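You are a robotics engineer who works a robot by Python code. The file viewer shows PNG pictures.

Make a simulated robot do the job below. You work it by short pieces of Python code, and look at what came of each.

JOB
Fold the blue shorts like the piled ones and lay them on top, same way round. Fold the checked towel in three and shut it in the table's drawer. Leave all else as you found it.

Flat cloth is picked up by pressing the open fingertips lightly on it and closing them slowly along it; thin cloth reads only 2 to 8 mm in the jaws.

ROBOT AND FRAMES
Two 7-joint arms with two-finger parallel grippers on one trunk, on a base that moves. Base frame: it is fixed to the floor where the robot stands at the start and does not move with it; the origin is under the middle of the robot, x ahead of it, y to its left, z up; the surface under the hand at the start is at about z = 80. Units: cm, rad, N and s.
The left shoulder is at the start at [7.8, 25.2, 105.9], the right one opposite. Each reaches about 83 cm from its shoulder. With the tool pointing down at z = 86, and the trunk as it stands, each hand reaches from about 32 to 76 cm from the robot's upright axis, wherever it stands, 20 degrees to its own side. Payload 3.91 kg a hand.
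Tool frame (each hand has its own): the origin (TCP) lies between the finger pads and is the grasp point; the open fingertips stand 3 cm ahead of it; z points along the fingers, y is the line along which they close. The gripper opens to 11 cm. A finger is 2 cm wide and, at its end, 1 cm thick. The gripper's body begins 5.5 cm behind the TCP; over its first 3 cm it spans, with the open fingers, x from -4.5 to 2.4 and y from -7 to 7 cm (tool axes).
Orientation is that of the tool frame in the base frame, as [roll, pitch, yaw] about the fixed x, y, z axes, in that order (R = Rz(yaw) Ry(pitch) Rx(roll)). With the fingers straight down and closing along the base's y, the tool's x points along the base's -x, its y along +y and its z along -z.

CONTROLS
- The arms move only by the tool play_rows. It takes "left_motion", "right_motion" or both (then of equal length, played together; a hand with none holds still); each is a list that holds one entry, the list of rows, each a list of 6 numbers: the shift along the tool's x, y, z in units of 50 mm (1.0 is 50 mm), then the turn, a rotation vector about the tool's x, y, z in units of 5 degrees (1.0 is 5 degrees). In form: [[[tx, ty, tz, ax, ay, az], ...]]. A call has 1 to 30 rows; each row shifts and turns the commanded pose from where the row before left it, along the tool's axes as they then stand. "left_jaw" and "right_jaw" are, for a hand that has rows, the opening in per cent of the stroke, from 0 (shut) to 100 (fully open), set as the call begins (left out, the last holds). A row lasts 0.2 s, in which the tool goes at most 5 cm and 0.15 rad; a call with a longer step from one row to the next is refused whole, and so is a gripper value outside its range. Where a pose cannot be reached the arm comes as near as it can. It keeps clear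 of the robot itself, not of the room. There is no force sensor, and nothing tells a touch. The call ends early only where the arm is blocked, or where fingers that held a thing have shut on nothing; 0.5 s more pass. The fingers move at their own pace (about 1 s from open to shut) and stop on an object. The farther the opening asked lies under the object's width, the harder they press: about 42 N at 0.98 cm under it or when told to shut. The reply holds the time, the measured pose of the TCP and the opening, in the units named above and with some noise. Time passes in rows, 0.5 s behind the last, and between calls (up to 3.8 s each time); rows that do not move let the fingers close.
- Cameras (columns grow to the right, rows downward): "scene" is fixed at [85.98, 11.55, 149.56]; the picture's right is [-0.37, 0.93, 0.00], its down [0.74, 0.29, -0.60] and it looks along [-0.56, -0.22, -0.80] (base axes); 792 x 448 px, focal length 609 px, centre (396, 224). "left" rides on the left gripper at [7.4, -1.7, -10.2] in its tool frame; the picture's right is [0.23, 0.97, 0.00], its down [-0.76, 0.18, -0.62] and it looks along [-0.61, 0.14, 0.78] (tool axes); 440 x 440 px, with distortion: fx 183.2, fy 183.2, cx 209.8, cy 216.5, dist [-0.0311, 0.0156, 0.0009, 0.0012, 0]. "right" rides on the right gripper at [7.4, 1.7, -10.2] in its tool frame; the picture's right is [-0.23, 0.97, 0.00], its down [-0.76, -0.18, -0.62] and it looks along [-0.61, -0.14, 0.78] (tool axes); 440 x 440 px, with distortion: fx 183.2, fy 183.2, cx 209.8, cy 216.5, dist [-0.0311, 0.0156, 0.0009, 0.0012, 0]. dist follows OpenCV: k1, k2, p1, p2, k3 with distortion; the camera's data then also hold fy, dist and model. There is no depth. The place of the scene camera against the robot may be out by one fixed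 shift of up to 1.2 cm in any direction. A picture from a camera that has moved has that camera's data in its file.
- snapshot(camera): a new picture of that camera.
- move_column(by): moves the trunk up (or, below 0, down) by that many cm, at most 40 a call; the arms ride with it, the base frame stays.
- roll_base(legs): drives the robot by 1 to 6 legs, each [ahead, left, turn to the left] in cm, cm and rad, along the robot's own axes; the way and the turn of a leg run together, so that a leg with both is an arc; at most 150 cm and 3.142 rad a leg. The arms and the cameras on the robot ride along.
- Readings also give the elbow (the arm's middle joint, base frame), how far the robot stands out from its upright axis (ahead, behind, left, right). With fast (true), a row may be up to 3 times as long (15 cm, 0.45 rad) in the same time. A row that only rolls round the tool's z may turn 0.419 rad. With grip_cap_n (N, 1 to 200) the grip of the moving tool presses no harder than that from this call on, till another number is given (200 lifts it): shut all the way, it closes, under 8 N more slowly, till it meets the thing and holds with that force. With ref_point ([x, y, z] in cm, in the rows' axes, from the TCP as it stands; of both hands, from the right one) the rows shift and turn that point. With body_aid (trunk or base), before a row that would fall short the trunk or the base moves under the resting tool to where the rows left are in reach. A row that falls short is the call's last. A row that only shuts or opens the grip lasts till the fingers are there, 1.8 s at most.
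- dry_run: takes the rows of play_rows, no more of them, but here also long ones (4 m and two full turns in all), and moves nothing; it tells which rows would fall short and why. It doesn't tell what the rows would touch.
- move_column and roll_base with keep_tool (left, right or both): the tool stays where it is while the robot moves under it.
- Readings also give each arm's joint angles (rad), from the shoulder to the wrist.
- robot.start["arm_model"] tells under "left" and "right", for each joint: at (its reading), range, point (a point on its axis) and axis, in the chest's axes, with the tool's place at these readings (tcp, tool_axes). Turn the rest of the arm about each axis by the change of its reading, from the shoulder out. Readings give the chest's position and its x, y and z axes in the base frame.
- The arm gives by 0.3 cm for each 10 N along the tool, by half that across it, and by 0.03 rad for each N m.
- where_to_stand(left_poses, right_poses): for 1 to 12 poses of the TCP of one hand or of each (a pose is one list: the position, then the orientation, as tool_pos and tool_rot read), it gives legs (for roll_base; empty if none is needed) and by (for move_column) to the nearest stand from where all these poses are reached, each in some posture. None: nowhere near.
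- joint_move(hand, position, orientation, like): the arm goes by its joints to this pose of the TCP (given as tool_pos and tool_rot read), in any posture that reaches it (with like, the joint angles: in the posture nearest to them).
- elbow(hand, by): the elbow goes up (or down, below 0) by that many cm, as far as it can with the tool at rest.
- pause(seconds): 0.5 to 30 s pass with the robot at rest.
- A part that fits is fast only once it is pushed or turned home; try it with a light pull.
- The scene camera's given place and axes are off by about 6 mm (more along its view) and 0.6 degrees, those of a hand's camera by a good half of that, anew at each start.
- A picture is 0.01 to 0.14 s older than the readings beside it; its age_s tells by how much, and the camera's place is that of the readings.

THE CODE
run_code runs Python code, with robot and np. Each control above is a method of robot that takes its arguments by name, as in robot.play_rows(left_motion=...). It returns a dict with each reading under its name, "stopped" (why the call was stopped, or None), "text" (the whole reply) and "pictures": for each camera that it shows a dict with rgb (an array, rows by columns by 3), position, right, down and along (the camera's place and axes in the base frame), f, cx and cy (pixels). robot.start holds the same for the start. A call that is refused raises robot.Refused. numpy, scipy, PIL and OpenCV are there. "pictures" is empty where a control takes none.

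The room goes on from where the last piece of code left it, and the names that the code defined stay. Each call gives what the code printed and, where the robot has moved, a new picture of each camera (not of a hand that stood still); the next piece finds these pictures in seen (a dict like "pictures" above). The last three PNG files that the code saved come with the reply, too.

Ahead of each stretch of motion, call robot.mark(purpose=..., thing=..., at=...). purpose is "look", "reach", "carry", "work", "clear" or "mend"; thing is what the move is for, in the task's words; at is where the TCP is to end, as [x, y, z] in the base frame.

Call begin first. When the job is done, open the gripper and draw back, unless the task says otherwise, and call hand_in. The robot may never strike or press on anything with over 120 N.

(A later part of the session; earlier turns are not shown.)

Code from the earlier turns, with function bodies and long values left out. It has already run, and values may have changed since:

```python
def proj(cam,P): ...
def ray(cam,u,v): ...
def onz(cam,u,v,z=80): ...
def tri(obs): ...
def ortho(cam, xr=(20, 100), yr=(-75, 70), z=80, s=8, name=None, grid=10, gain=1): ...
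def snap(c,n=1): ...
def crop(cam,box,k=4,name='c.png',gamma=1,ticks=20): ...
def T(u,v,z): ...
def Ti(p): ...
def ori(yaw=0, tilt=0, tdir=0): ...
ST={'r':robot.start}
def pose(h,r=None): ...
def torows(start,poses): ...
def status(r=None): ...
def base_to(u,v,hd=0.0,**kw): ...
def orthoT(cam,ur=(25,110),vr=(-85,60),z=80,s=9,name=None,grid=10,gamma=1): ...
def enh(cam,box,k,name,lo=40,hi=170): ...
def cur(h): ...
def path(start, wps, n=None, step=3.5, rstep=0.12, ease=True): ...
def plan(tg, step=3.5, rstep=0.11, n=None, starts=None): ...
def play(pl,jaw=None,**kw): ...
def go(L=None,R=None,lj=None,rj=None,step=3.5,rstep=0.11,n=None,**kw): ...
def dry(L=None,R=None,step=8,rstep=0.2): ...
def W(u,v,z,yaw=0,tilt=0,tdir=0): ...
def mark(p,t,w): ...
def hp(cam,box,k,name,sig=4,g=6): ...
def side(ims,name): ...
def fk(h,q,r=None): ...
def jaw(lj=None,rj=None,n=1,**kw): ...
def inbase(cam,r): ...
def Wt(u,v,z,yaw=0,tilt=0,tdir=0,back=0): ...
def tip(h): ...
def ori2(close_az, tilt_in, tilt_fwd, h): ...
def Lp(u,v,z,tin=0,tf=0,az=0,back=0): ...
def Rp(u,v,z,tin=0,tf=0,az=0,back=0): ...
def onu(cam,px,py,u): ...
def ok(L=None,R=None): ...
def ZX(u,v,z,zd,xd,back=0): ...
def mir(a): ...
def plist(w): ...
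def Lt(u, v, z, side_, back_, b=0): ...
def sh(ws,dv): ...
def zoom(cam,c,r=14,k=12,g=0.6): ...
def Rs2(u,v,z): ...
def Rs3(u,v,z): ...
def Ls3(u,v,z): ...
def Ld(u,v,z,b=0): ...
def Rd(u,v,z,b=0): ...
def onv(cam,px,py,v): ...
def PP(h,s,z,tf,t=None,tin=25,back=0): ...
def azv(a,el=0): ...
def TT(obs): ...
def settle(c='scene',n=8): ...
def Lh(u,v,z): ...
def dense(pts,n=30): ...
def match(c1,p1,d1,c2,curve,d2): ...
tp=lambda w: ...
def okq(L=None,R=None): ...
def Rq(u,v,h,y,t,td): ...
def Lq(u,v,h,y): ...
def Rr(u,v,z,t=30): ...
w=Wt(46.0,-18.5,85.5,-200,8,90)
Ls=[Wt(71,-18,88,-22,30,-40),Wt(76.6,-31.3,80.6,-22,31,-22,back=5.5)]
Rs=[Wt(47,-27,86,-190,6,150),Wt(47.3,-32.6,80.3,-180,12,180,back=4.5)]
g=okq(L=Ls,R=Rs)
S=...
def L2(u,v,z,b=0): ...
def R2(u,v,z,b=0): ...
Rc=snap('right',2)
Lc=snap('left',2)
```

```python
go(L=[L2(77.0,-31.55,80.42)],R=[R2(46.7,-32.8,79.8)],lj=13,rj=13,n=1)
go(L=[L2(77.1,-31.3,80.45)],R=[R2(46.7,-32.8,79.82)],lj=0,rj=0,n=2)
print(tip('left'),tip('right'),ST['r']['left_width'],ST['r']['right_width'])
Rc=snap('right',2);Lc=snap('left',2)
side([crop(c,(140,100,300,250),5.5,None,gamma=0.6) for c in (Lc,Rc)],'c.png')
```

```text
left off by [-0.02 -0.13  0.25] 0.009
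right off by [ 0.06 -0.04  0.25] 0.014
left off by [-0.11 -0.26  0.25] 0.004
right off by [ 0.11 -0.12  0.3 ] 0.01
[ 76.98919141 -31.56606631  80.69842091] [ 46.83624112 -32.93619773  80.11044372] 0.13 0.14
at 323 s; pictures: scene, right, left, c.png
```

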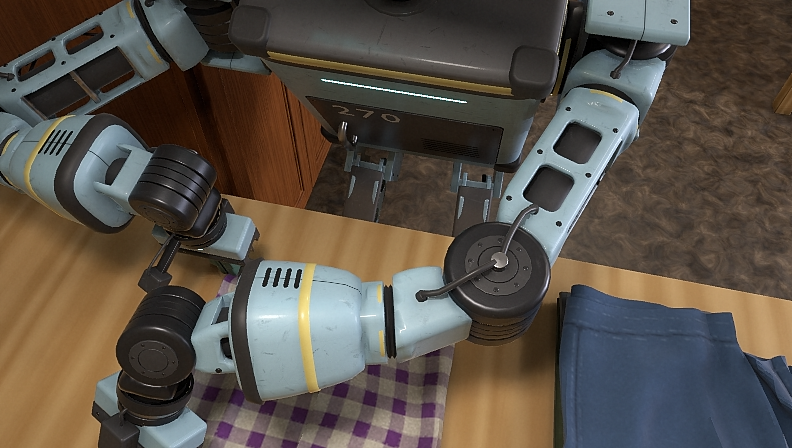

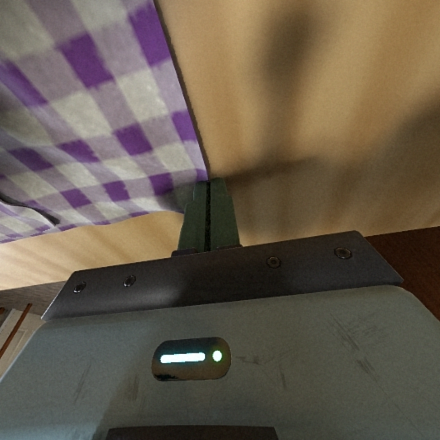

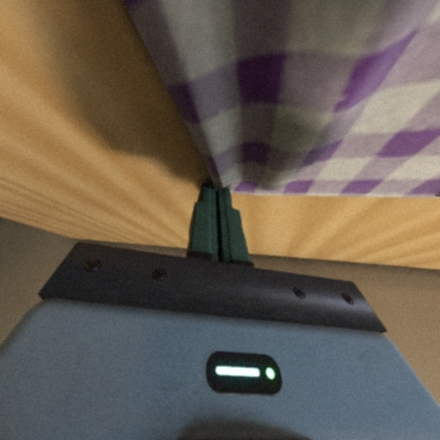

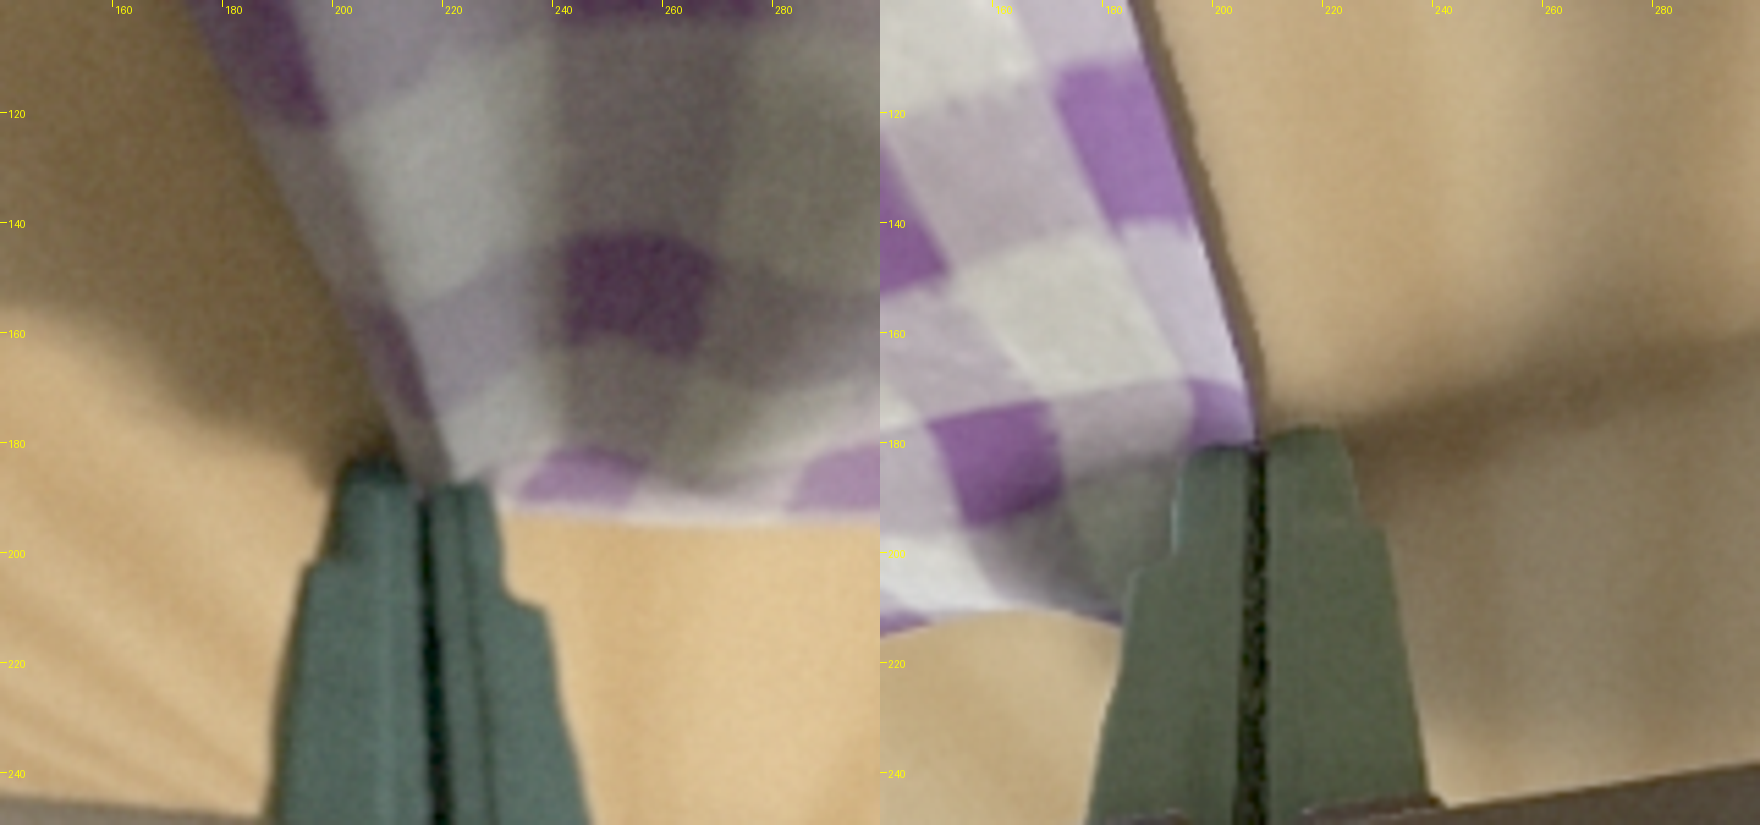

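```python
mark('work','fold the checked towel, right third',R2(47,-4,82))
go(L=[L2(77.0,-31.0,83.6)],R=[R2(46.7,-33.3,83.0)],n=3)
print(tip('left'),tip('right'),ST['r']['left_width'],ST['r']['right_width'])
Rc=snap('right',2);Lc=snap('left',2)
side([crop(c,(60,0,400,260),2.6,None,gamma=0.6) for c in (Lc,Rc)],'c.png')
side([crop(c,(170,140,260,220),9,None,gamma=0.5) for c in (Lc,Rc)],'d.png')
```

```text
STOPPED stopped in row 3 (left hand): the held thing left the tool; the commanded pose is now the measured one
clock: 323.6
left_tool_pos: [79.21, -19.27, 85.42]
left_tool_rot: [3.14, 0.539, 2.885]
left_width: 0.0
left_joint angles: [2.021, -0.208, -1.543, 1.096, -2.138, 1.243, -2.164]
left_elbow: [54.69, 10.1, 102.32]
right_tool_pos: [51.68, -26.06, 85.11]
right_tool_rot: [3.137, 0.206, 0.143]
right_width: 0.11
right_joint angles: [1.791, 0.913, -1.281, 2.429, -1.492, 1.756, 1.511]
right_elbow: [53.99, -55.9, 99.01]
left joints allow a turn about the tool's z of: [0.873, -3.142]
right joints allow a turn about the tool's z of: [1.396, -4.538]
trunk travel left (down, up): [-32.2, 19.3]
robot x, y, heading: [18.18, -10.79, 0.148]
stands out: [62.0, 31.0, 32.0, 57.0]
chest position: [23.81, -9.97, 106.98]
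chest axes: [[0.8352, 0.1216, -0.5363], [-0.144, 0.9896, 0.0], [0.5307, 0.0772, 0.844]]
stopped in row 3 (left hand): the held thing left the tool; the commanded pose is now the measured one
left off by [-0.01 -0.19 -0.75] 0.002
right off by [ 0.02 -0.   -0.82] 0.006
[ 76.98243478 -31.1875213   82.8453361 ] [ 46.72524447 -33.31318519  82.17346019] 0.0 0.11
at 325 s; pictures: scene, right, left, c.png, d.png
```

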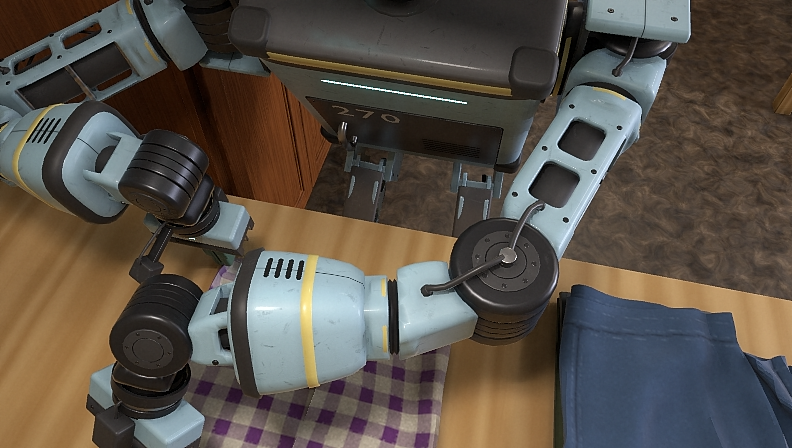

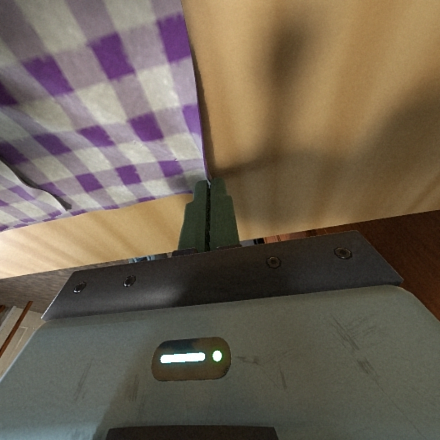

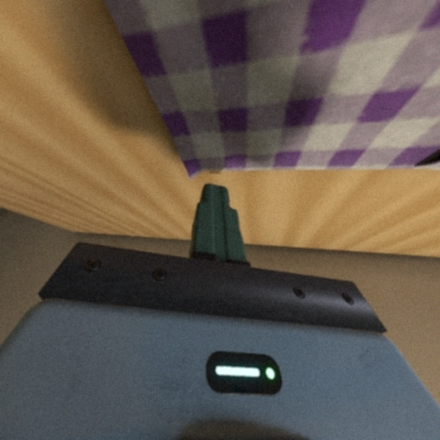

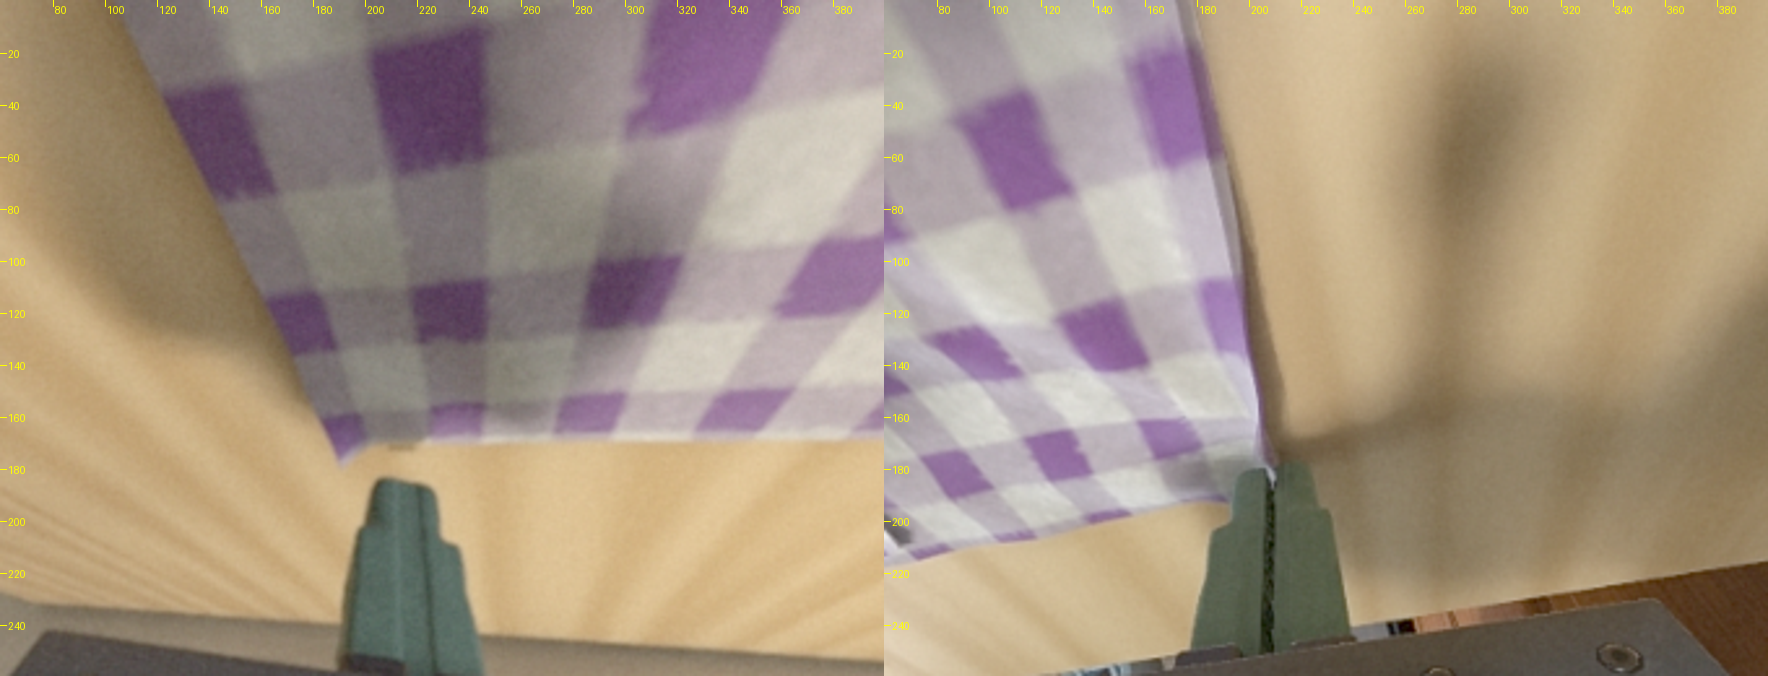

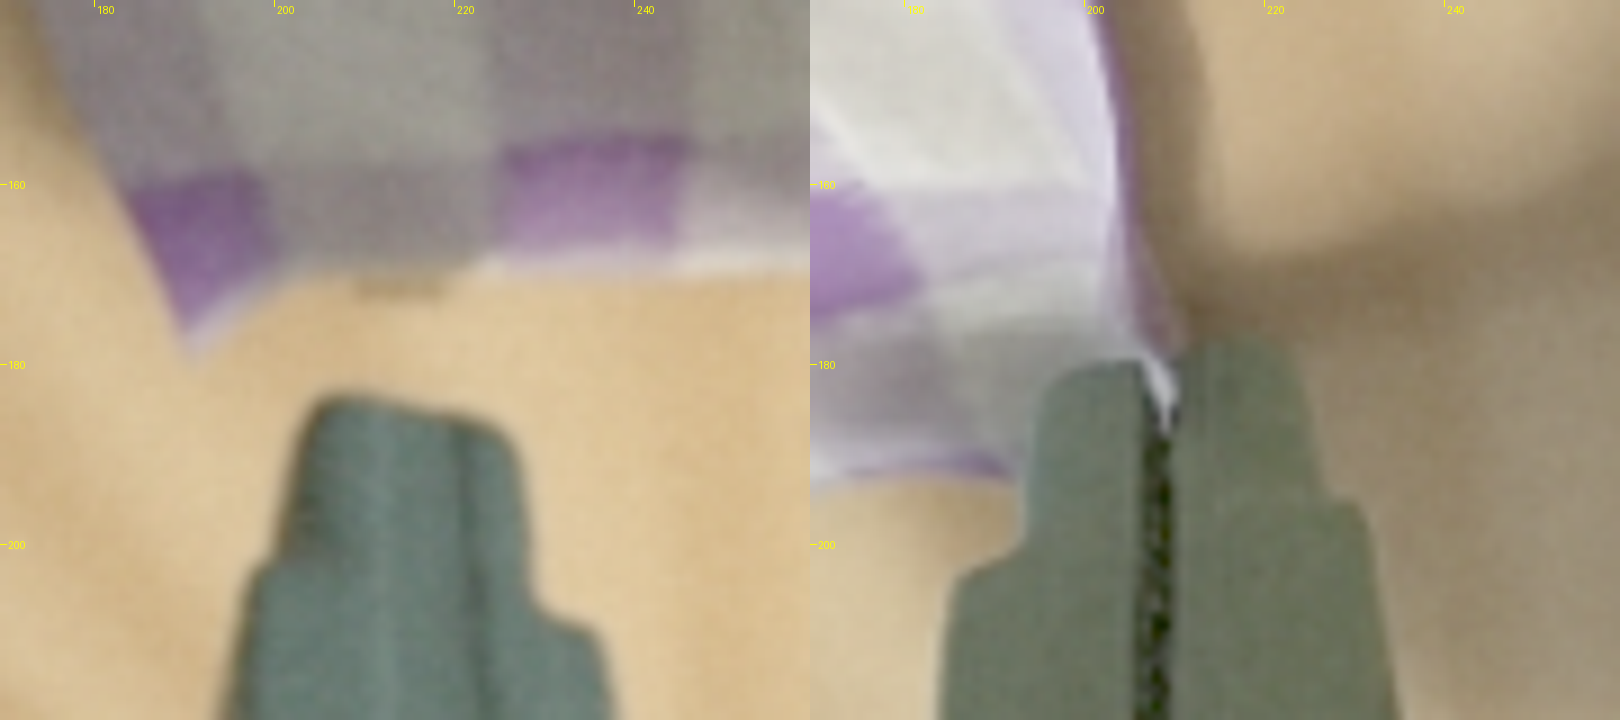

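```python
for p in [(182,160),(170,135),(160,113),(190,178),(225,170),(260,169)]: print(p,Ti(onz(Lc,*p,80.4)).round(1))
mark('mend','checked towel far right corner',L2(76.7,-31.2,80.5))
go(L=[L2(76.5,-31.3,82.6)],lj=36,n=2)
go(L=[L2(76.6,-31.3,80.45)],n=3)
print(tip('left'))
Lc=snap('left',2);crop(Lc,(140,100,300,250),5.5,'c.png',gamma=0.6)
```

```text
(182, 160) [ 76.3 -33.8  80.4]
(170, 135) [ 73.4 -33.7  80.4]
(160, 113) [ 71.6 -33.6  80.4]
(190, 178) [ 79.  -33.9  80.4]
(225, 170) [ 77.9 -30.2  80.4]
(260, 169) [ 77.9 -27.1  80.4]
left off by [0.02 0.01 0.24] 0.003
[ 76.62377968 -31.28250695  80.6899805 ]
at 329 s; pictures: scene, left, c.png
```

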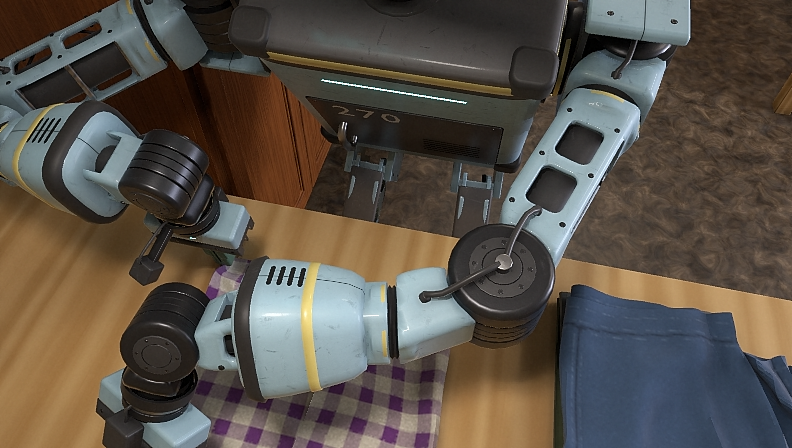

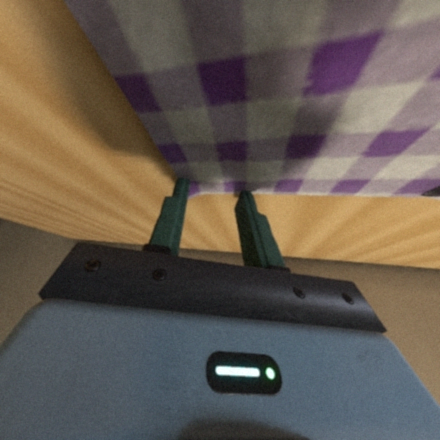

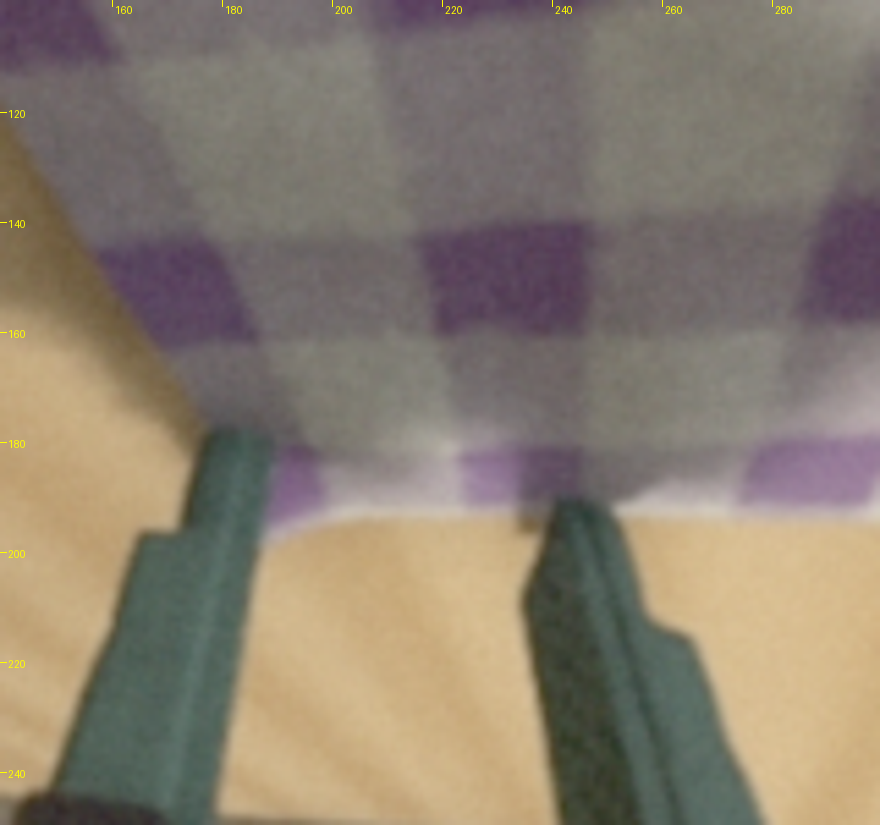

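```python
def L2(u,v,z,b=0): return Wt(u,v,z,-27,31,-27,back=b)
ws=[L2(76.5,-31.6,81.5),L2(76.2,-32.9,81.5),L2(76.3,-32.9,80.45)]
print(okq(L=ws))
go(L=ws,n=5)
print(tip('left'),[l for l in ST['r']['text'].split('\n') if 'reach' in l])
Lc=snap('left',2);crop(Lc,(140,100,300,250),5.5,'c.png',gamma=0.6)
```

```text
True
left off by [0.02 0.02 0.24] 0.003
[ 76.32172636 -32.87384489  80.68687441] []
at 336 s; pictures: scene, left, c.png
```

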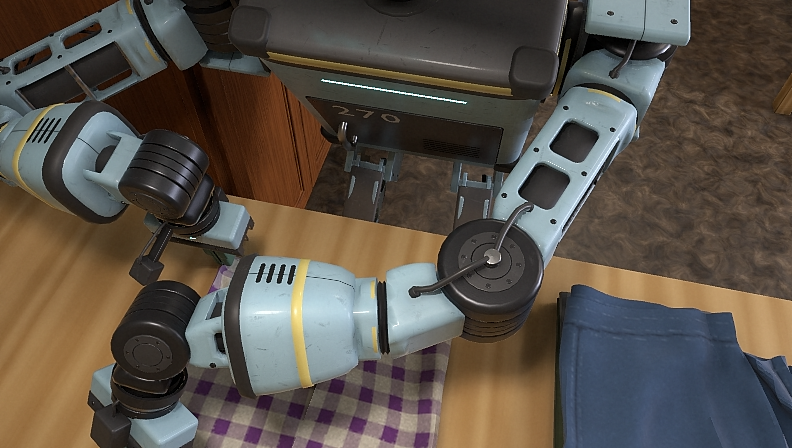

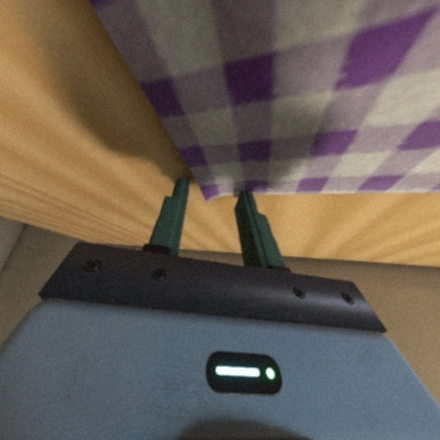

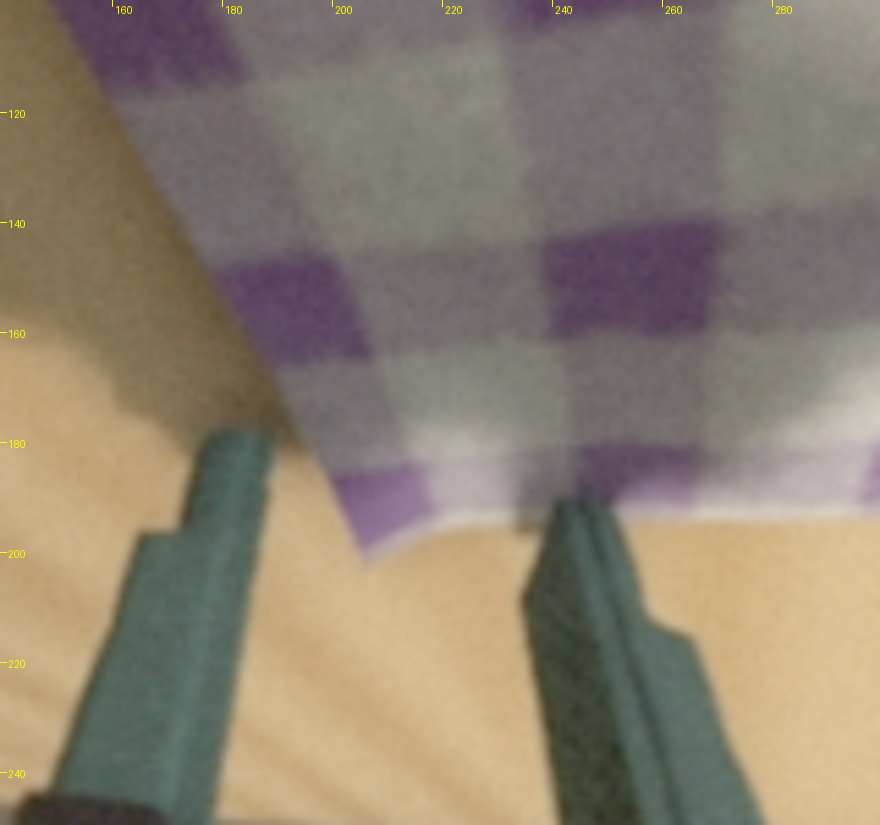

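```python
go(L=[L2(76.65,-32.15,80.42)],lj=18,n=1)
go(L=[L2(76.9,-31.6,80.45)],lj=0,n=2)
print(tip('left'),ST['r']['left_width'])
La=snap('left',2)
mark('work','fold the checked towel, right third',R2(47,-4,82))
go(L=[L2(76.9,-31.0,83.4)],R=[R2(46.7,-33.2,83.0)],n=3)
print(tip('left'),tip('right'),ST['r']['left_width'],ST['r']['right_width'])
Rc=snap('right',2);Lc=snap('left',2)
side([crop(c,(60,0,400,260),2.6,None,gamma=0.6) for c in (Lc,Rc)],'c.png')
side([crop(c,(170,140,260,220),7,None,gamma=0.5) for c in (La,Lc,Rc)],'d.png')
```

```text
left off by [-0.01 -0.07  0.24] 0.009
left off by [-0.05 -0.15  0.23] 0.009
[ 76.8738461  -31.76058608  80.69242665] 0.25
[ 76.87880579 -31.00830124  83.38306461] [ 46.72407986 -33.18645991  83.03469332] 0.25 0.13
at 342 s; pictures: scene, right, left, c.png, d.png
```

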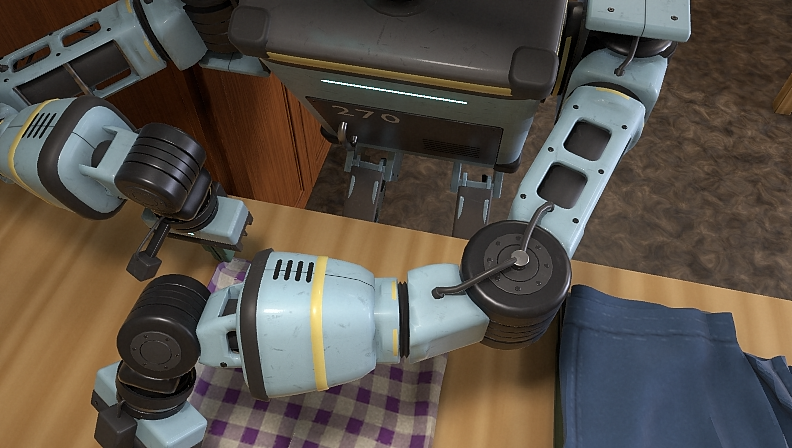

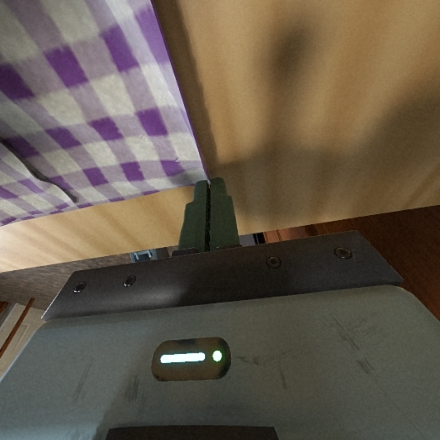

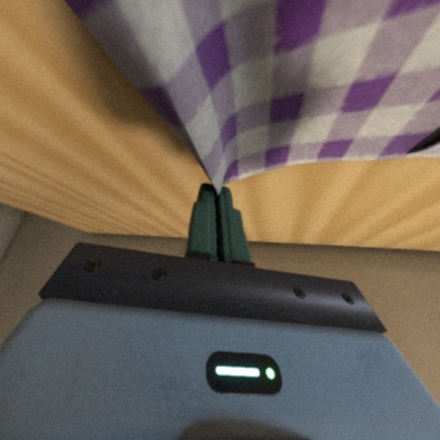

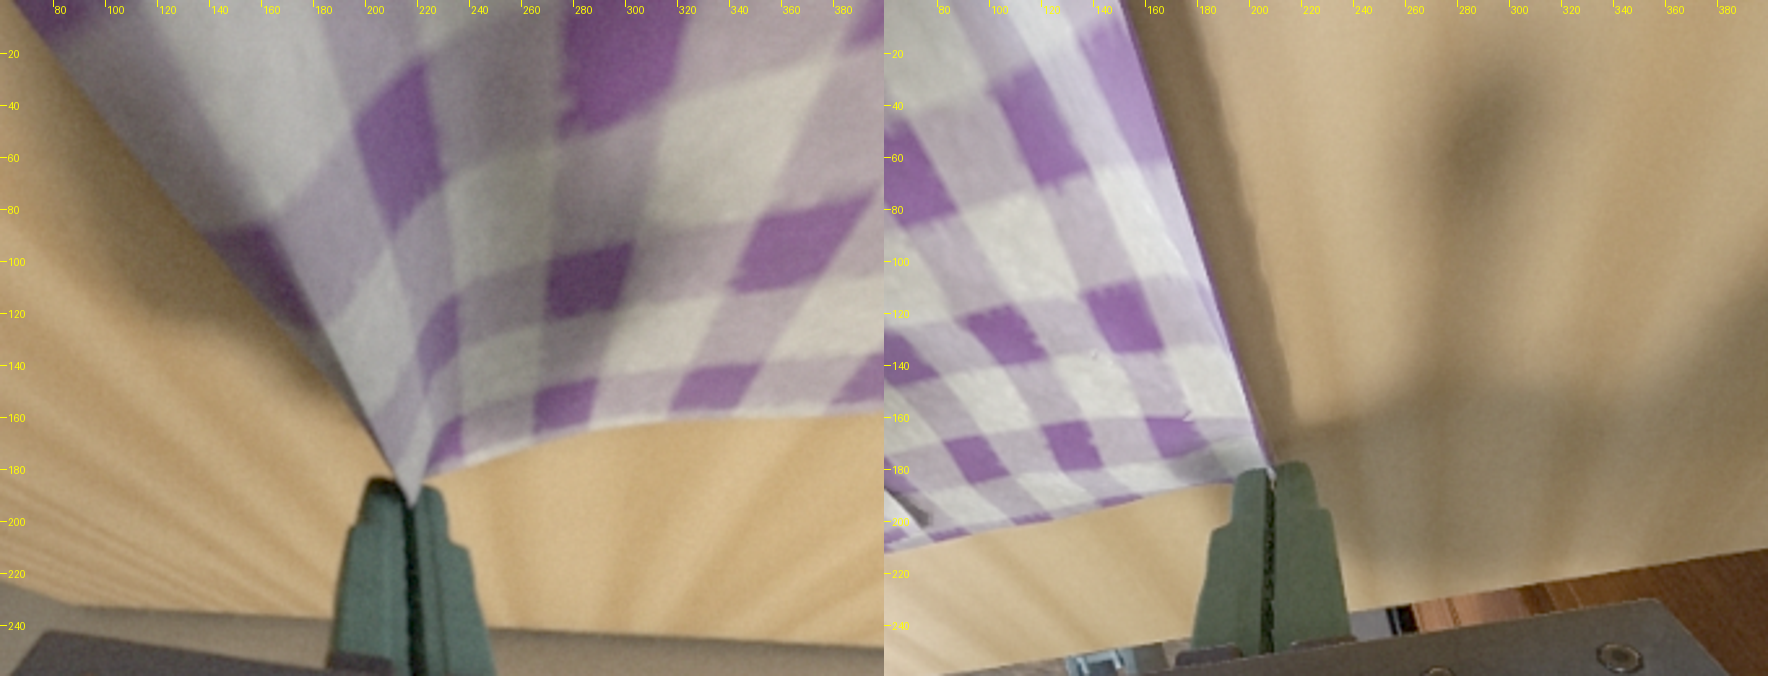

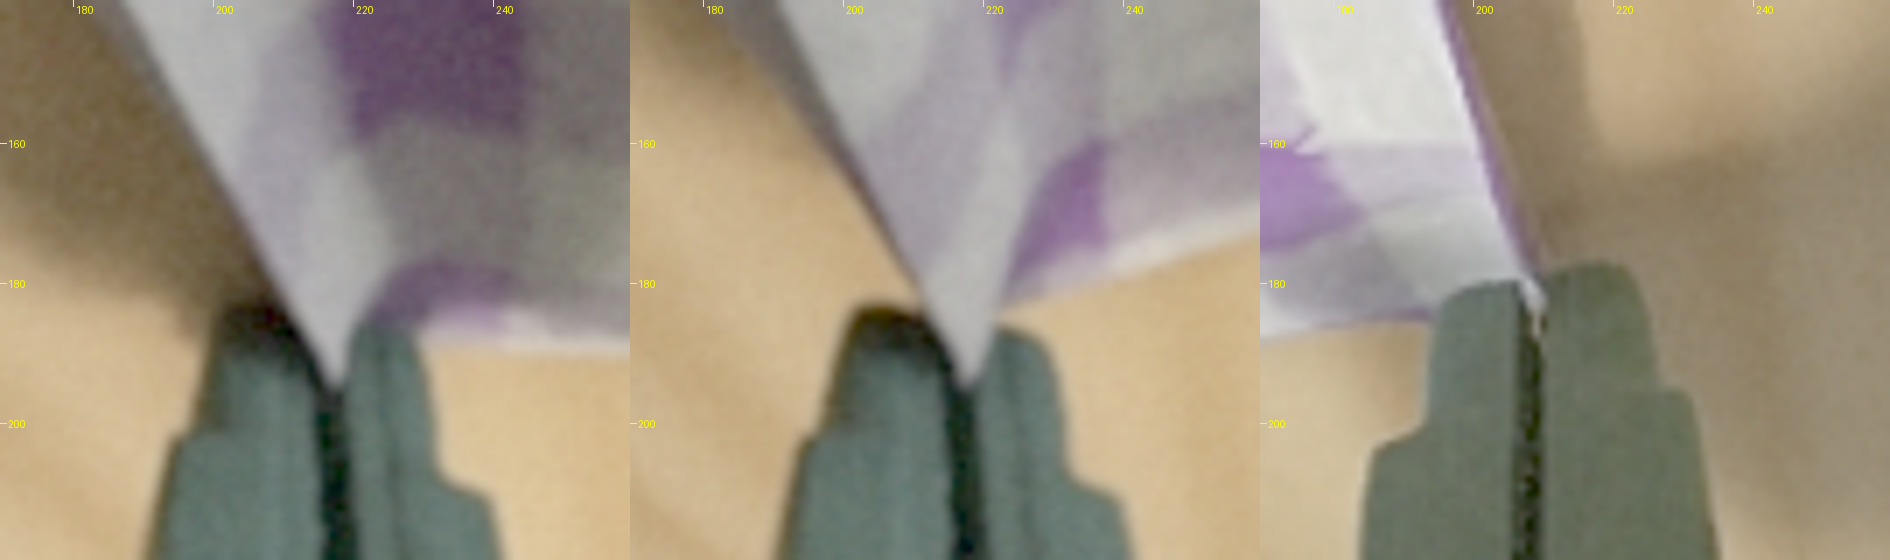

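```python
S=snap('scene',3)
print([Ti(onz(S,*p,81.2)).round(1) for p in [(448,345),(441,395),(434,445)]])
eL,eR=-33.8,-33.9
def Lf(t,h,y,tl,td,u=76.8): return Wt(u,eL+t,80.4+h,y,tl,td)
def Rf(t,h,tl,td,u=46.9): return Wt(u,eR+t,80.0+h,-180,tl,td)
Ls=[Lf(5.8,8,-22,30,-28),Lf(11.3,12.3,-15,30,-38),Lf(14.3,12.1,-10,32,-48),Lf(17.3,10.3,-5,35,-56),Lf(20.6,8.1,0,38,-64),Lf(24.6,5.6,5,41,-70)]
for tl,td in [(22,-120),(16,-130),(12,-150),(12,180)]:
    Rs=[Rf(4.6,8.3,12,180),Rf(10.8,13,12,180),Rf(14,12.8,12,180),Rf(17,10.8,12,-170),Rf(20.3,8.4,(12+tl)/2,(td%360+180)/2),Rf(24.3,5.7,tl,td)]
    g=okq(L=Ls+[Lf(29,2,8,42,-70)],R=Rs+[Rf(29.5,2,tl,td)]);print(tl,td,g)
    if g is True: break
if g is True:
    go(L=Ls,R=Rs,step=2.4,rstep=0.11);status()
    print([l for l in ST['r']['text'].split('\n') if 'reach' in l])
    S=snap('scene',2);Rc=snap('right',2);Lc=snap('left',2)
    side([crop(c,(0,0,440,300),2,None,ticks=40,gamma=0.7) for c in (Lc,Rc)],'c.png')
    side([orthoT(c,(40,85),(-30,8),80.6,16,None,gamma=0.8) for c in (S,Lc,Rc)],'o.png')
```

```text
[array([53.1, -2.5, 81.2]), array([59.5, -2.2, 81.2]), array([65.3, -1.8, 81.2])]
22 -120 True
left T [76.18 -7.35 88.24] z [ 0.22 -0.62 -0.75] y [-0.    0.77 -0.64] w 0.25 elb [52. 27. 97.] q [ 1.78  0.56 -1.15  1.61 -1.67  1.1  -2.13]
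right T [47.43 -8.67 88.56] z [-0.19 -0.32 -0.93] y [ 0.03 -0.95  0.32] w 0.11 elb [ 57. -33. 109.] q [ 2.24 -0.09 -1.65  1.77 -1.21  1.73  1.86]
t 345.1 base [ 16.4 -13.3] 0.002 chest [ 22.2 -13.4 107. ] out [63.0, 31.0, 48.0, 31.0] trunk [-32.2, 19.3] stopped None
[]
at 348 s; pictures: scene, right, left, c.png, o.png
```

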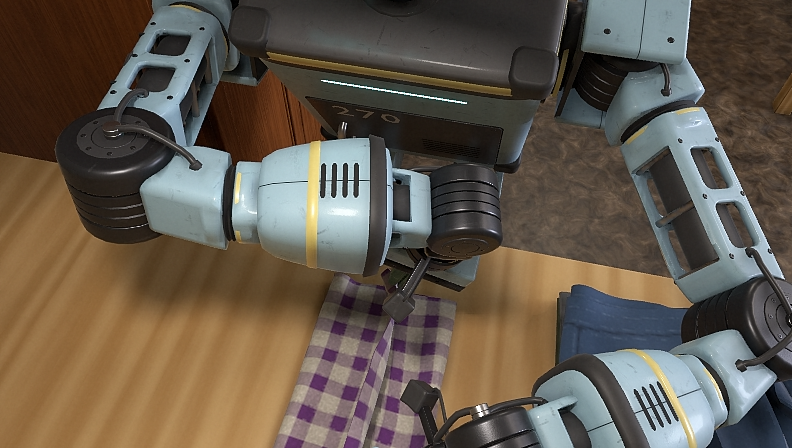

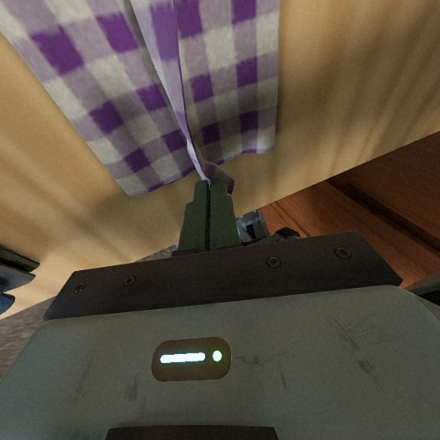

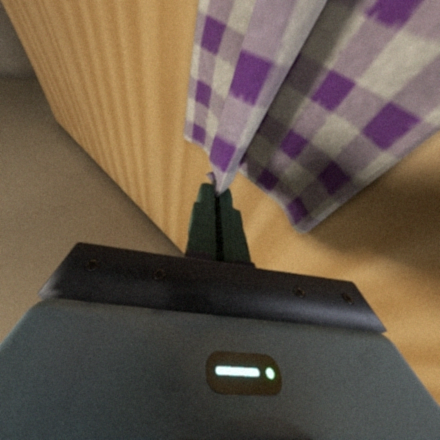

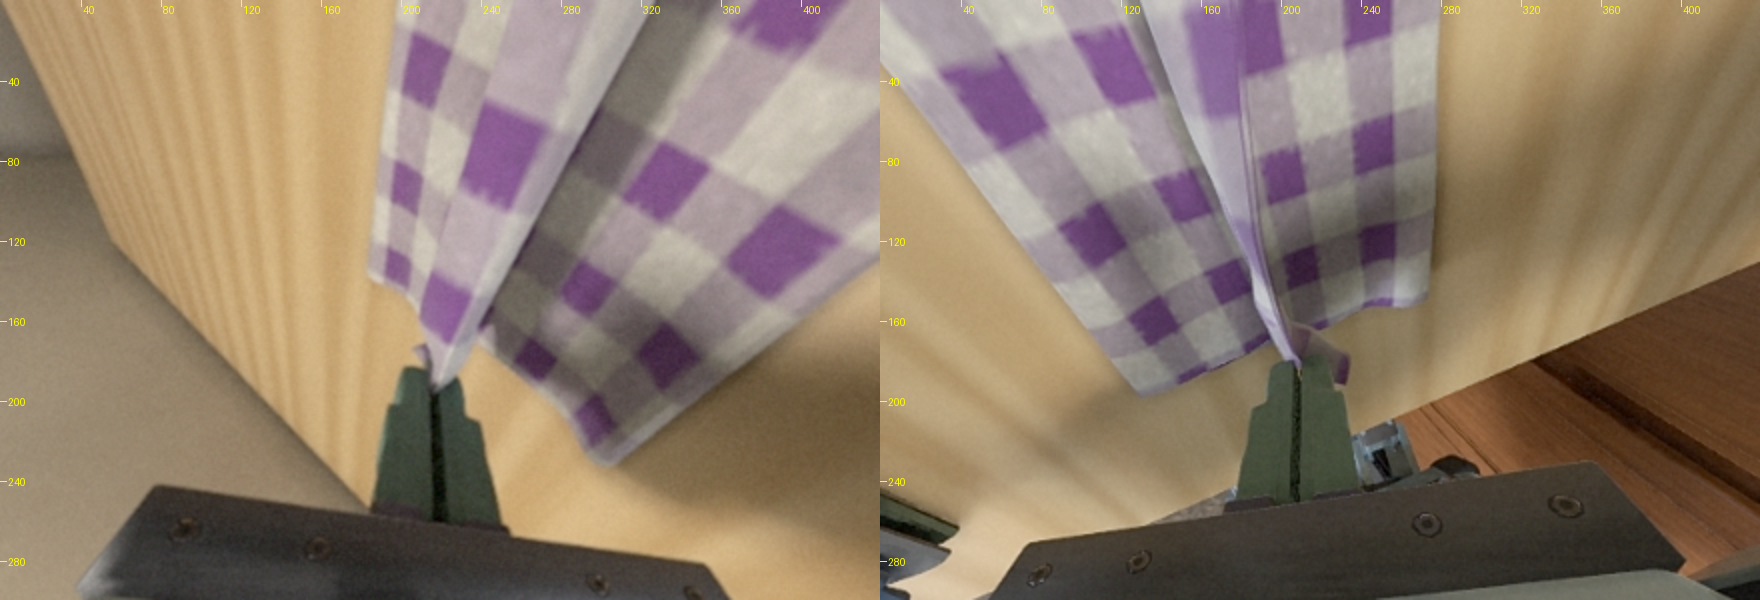

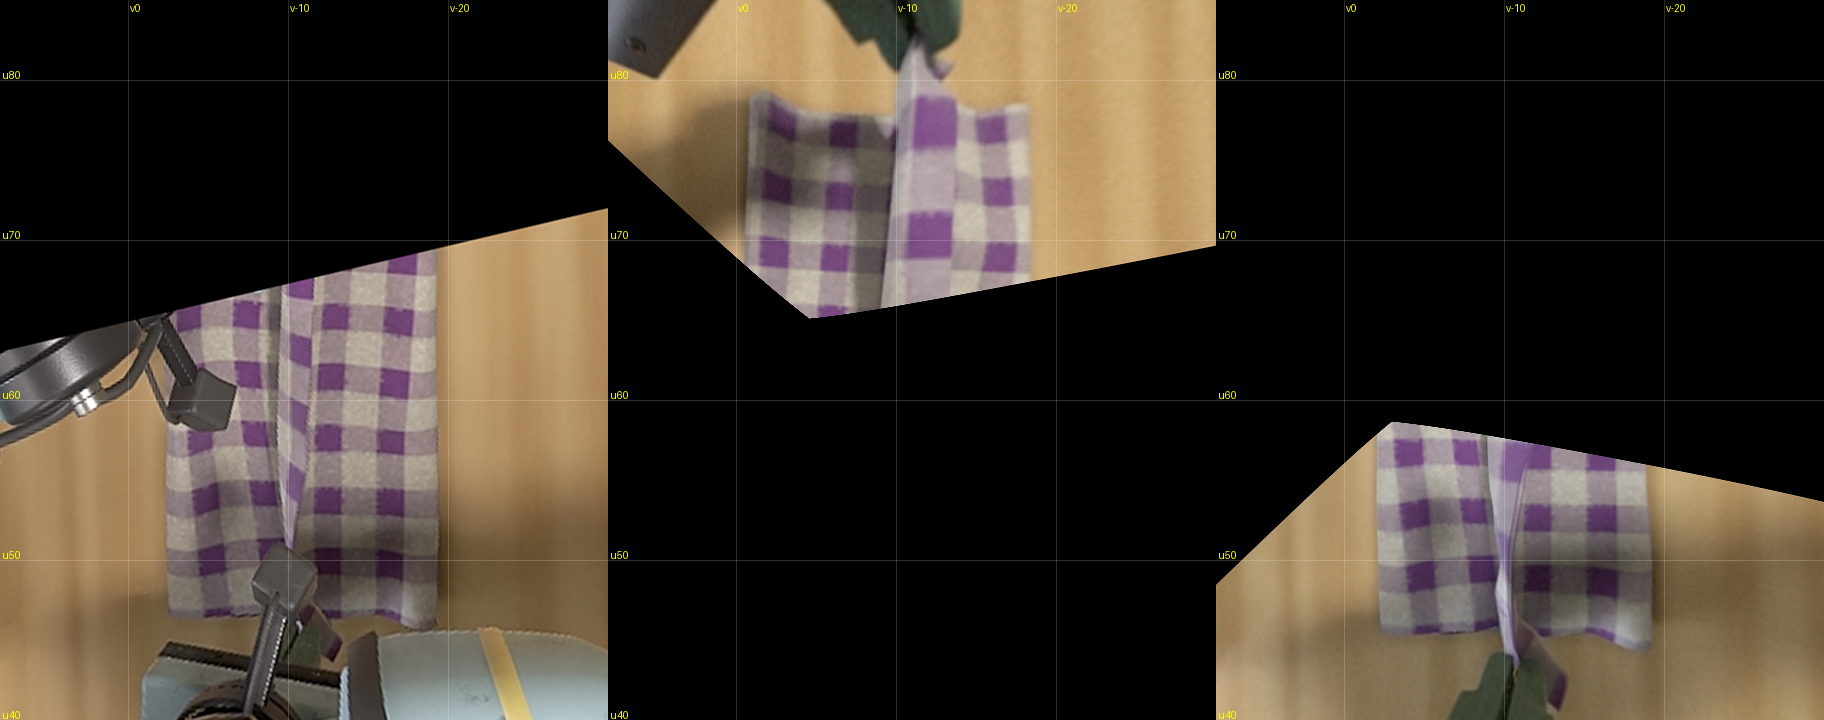

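```python
Ls=[Lf(27.0,3.6,7,42,-70),Lf(28.9,2.1,8,42,-70)]
Rs=[Rf(27.7,3.8,22,-120),Rf(30.0,2.5,22,-120)]
g=okq(L=Ls,R=Rs);print(g)
if g is True:
    go(L=Ls,R=Rs,step=1.8);status()
    print([l for l in ST['r']['text'].split('\n') if 'reach' in l])
    S=snap('scene',2);Rc=snap('right',2);Lc=snap('left',2)
    side([crop(c,(0,0,440,300),2,None,ticks=40,gamma=0.7) for c in (Lc,Rc)],'c.png')
    side([orthoT(c,(40,85),(-30,8),80.8,16,None,gamma=0.8) for c in (S,Lc,Rc)],'o.png')
```

```text
True
left T [76.17 -3.04 84.79] z [ 0.23 -0.63 -0.74] y [-0.05  0.75 -0.65] w 0.25 elb [50. 30. 95.] q [ 1.68  0.65 -1.11  1.62 -1.65  1.06 -2.2 ]
right T [47.52 -2.91 85.26] z [-0.19 -0.32 -0.93] y [ 0.03 -0.95  0.32] w 0.13 elb [ 55. -27. 105.] q [ 2.11 -0.26 -1.64  1.55 -1.33  1.78  1.83]
t 353.4 base [ 16.4 -13.3] 0.002 chest [ 22.2 -13.3 107. ] out [63.0, 31.0, 51.0, 32.0] trunk [-32.2, 19.3] stopped None
[]
at 354 s; pictures: scene, right, left, c.png, o.png
```

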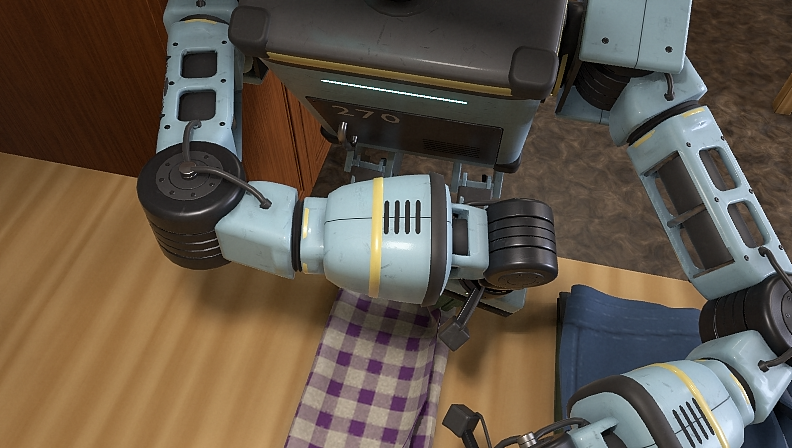

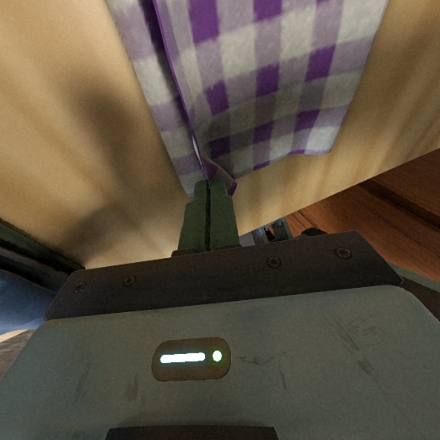

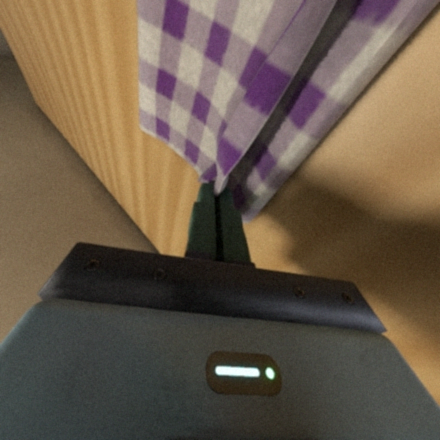

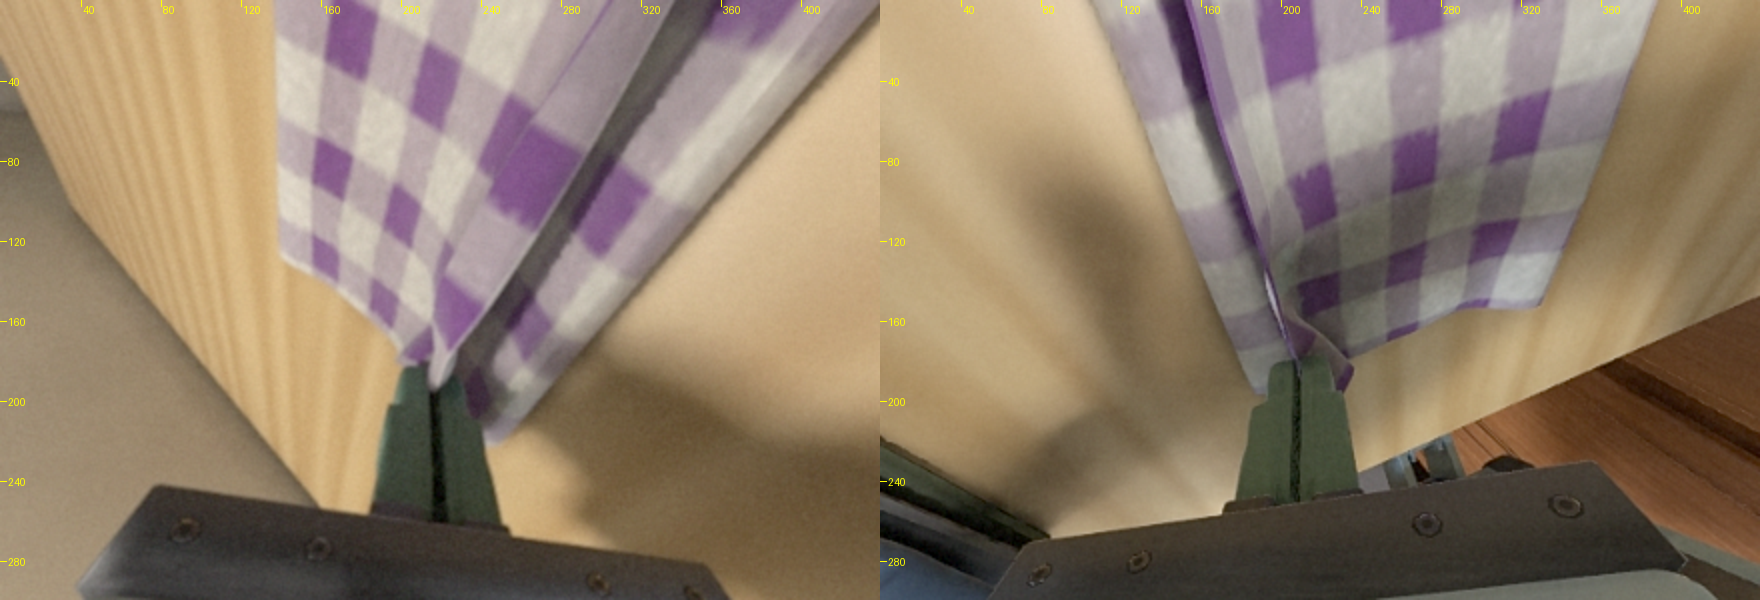

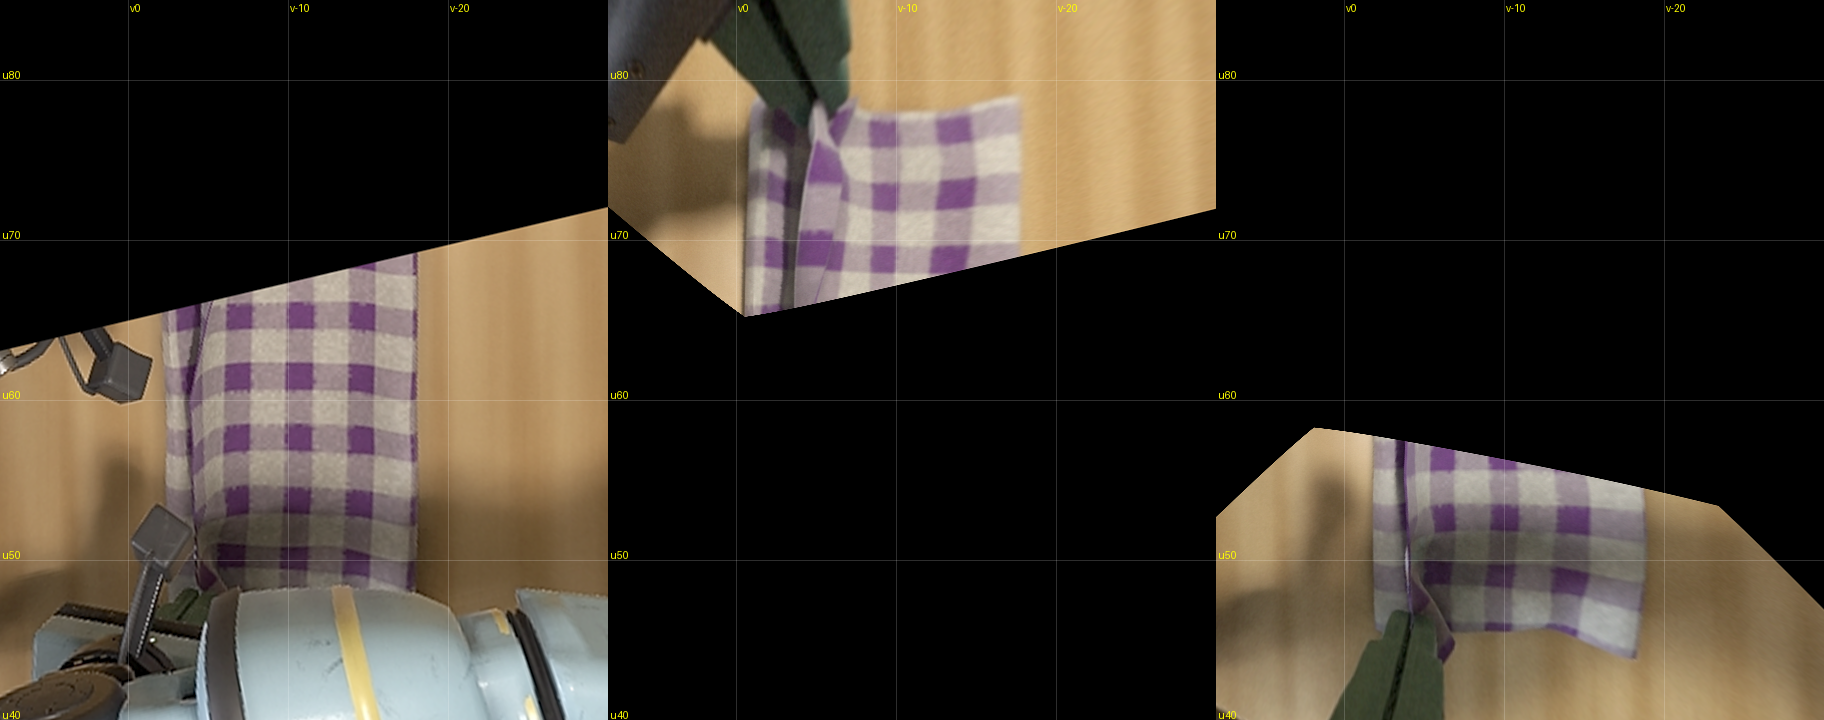

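```python
Ls=[Wt(76.8,-4.4,82.6,8,42,-70,back=1.0),Wt(76.8,-4.0,82.8,8,42,-70,back=5)]
Rs=[Wt(46.7,-3.2,82.5,-180,16,-135),Wt(46.0,-2.2,82.2,-180,12,-170)]
g=okq(L=Ls,R=Rs);print(g)
if g is True:
    mark('clear','checked towel, right third',Ls[-1])
    go(L=Ls,R=Rs,lj=22,n=6);status()
    S=snap('scene',2);Rc=snap('right',2);Lc=snap('left',2)
    side([crop(c,(0,0,440,300),2,None,ticks=40,gamma=0.7) for c in (Lc,Rc)],'c.png')
    side([orthoT(c,(40,85),(-30,8),80.8,16,None,gamma=0.8) for c in (S,Lc,Rc)],'o.png')
```

```text
True
left T [75.    1.05 88.81] z [ 0.23 -0.63 -0.74] y [-0.05  0.75 -0.65] w 2.45 elb [48. 33. 96.] q [ 1.71  0.77 -1.06  1.7  -1.57  1.13 -2.21]
right T [46.73 -2.14 85.21] z [-0.21 -0.03 -0.98] y [-0.   -1.    0.03] w 0.13 elb [ 56. -32. 103.] q [ 2.05 -0.12 -1.57  1.74 -1.44  1.57  1.86]
t 355.1 base [ 16.4 -13.3] 0.002 chest [ 22.2 -13.4 107. ] out [62.0, 31.0, 54.0, 31.0] trunk [-32.2, 19.3] stopped None
at 356 s; pictures: scene, right, left, c.png, o.png
```

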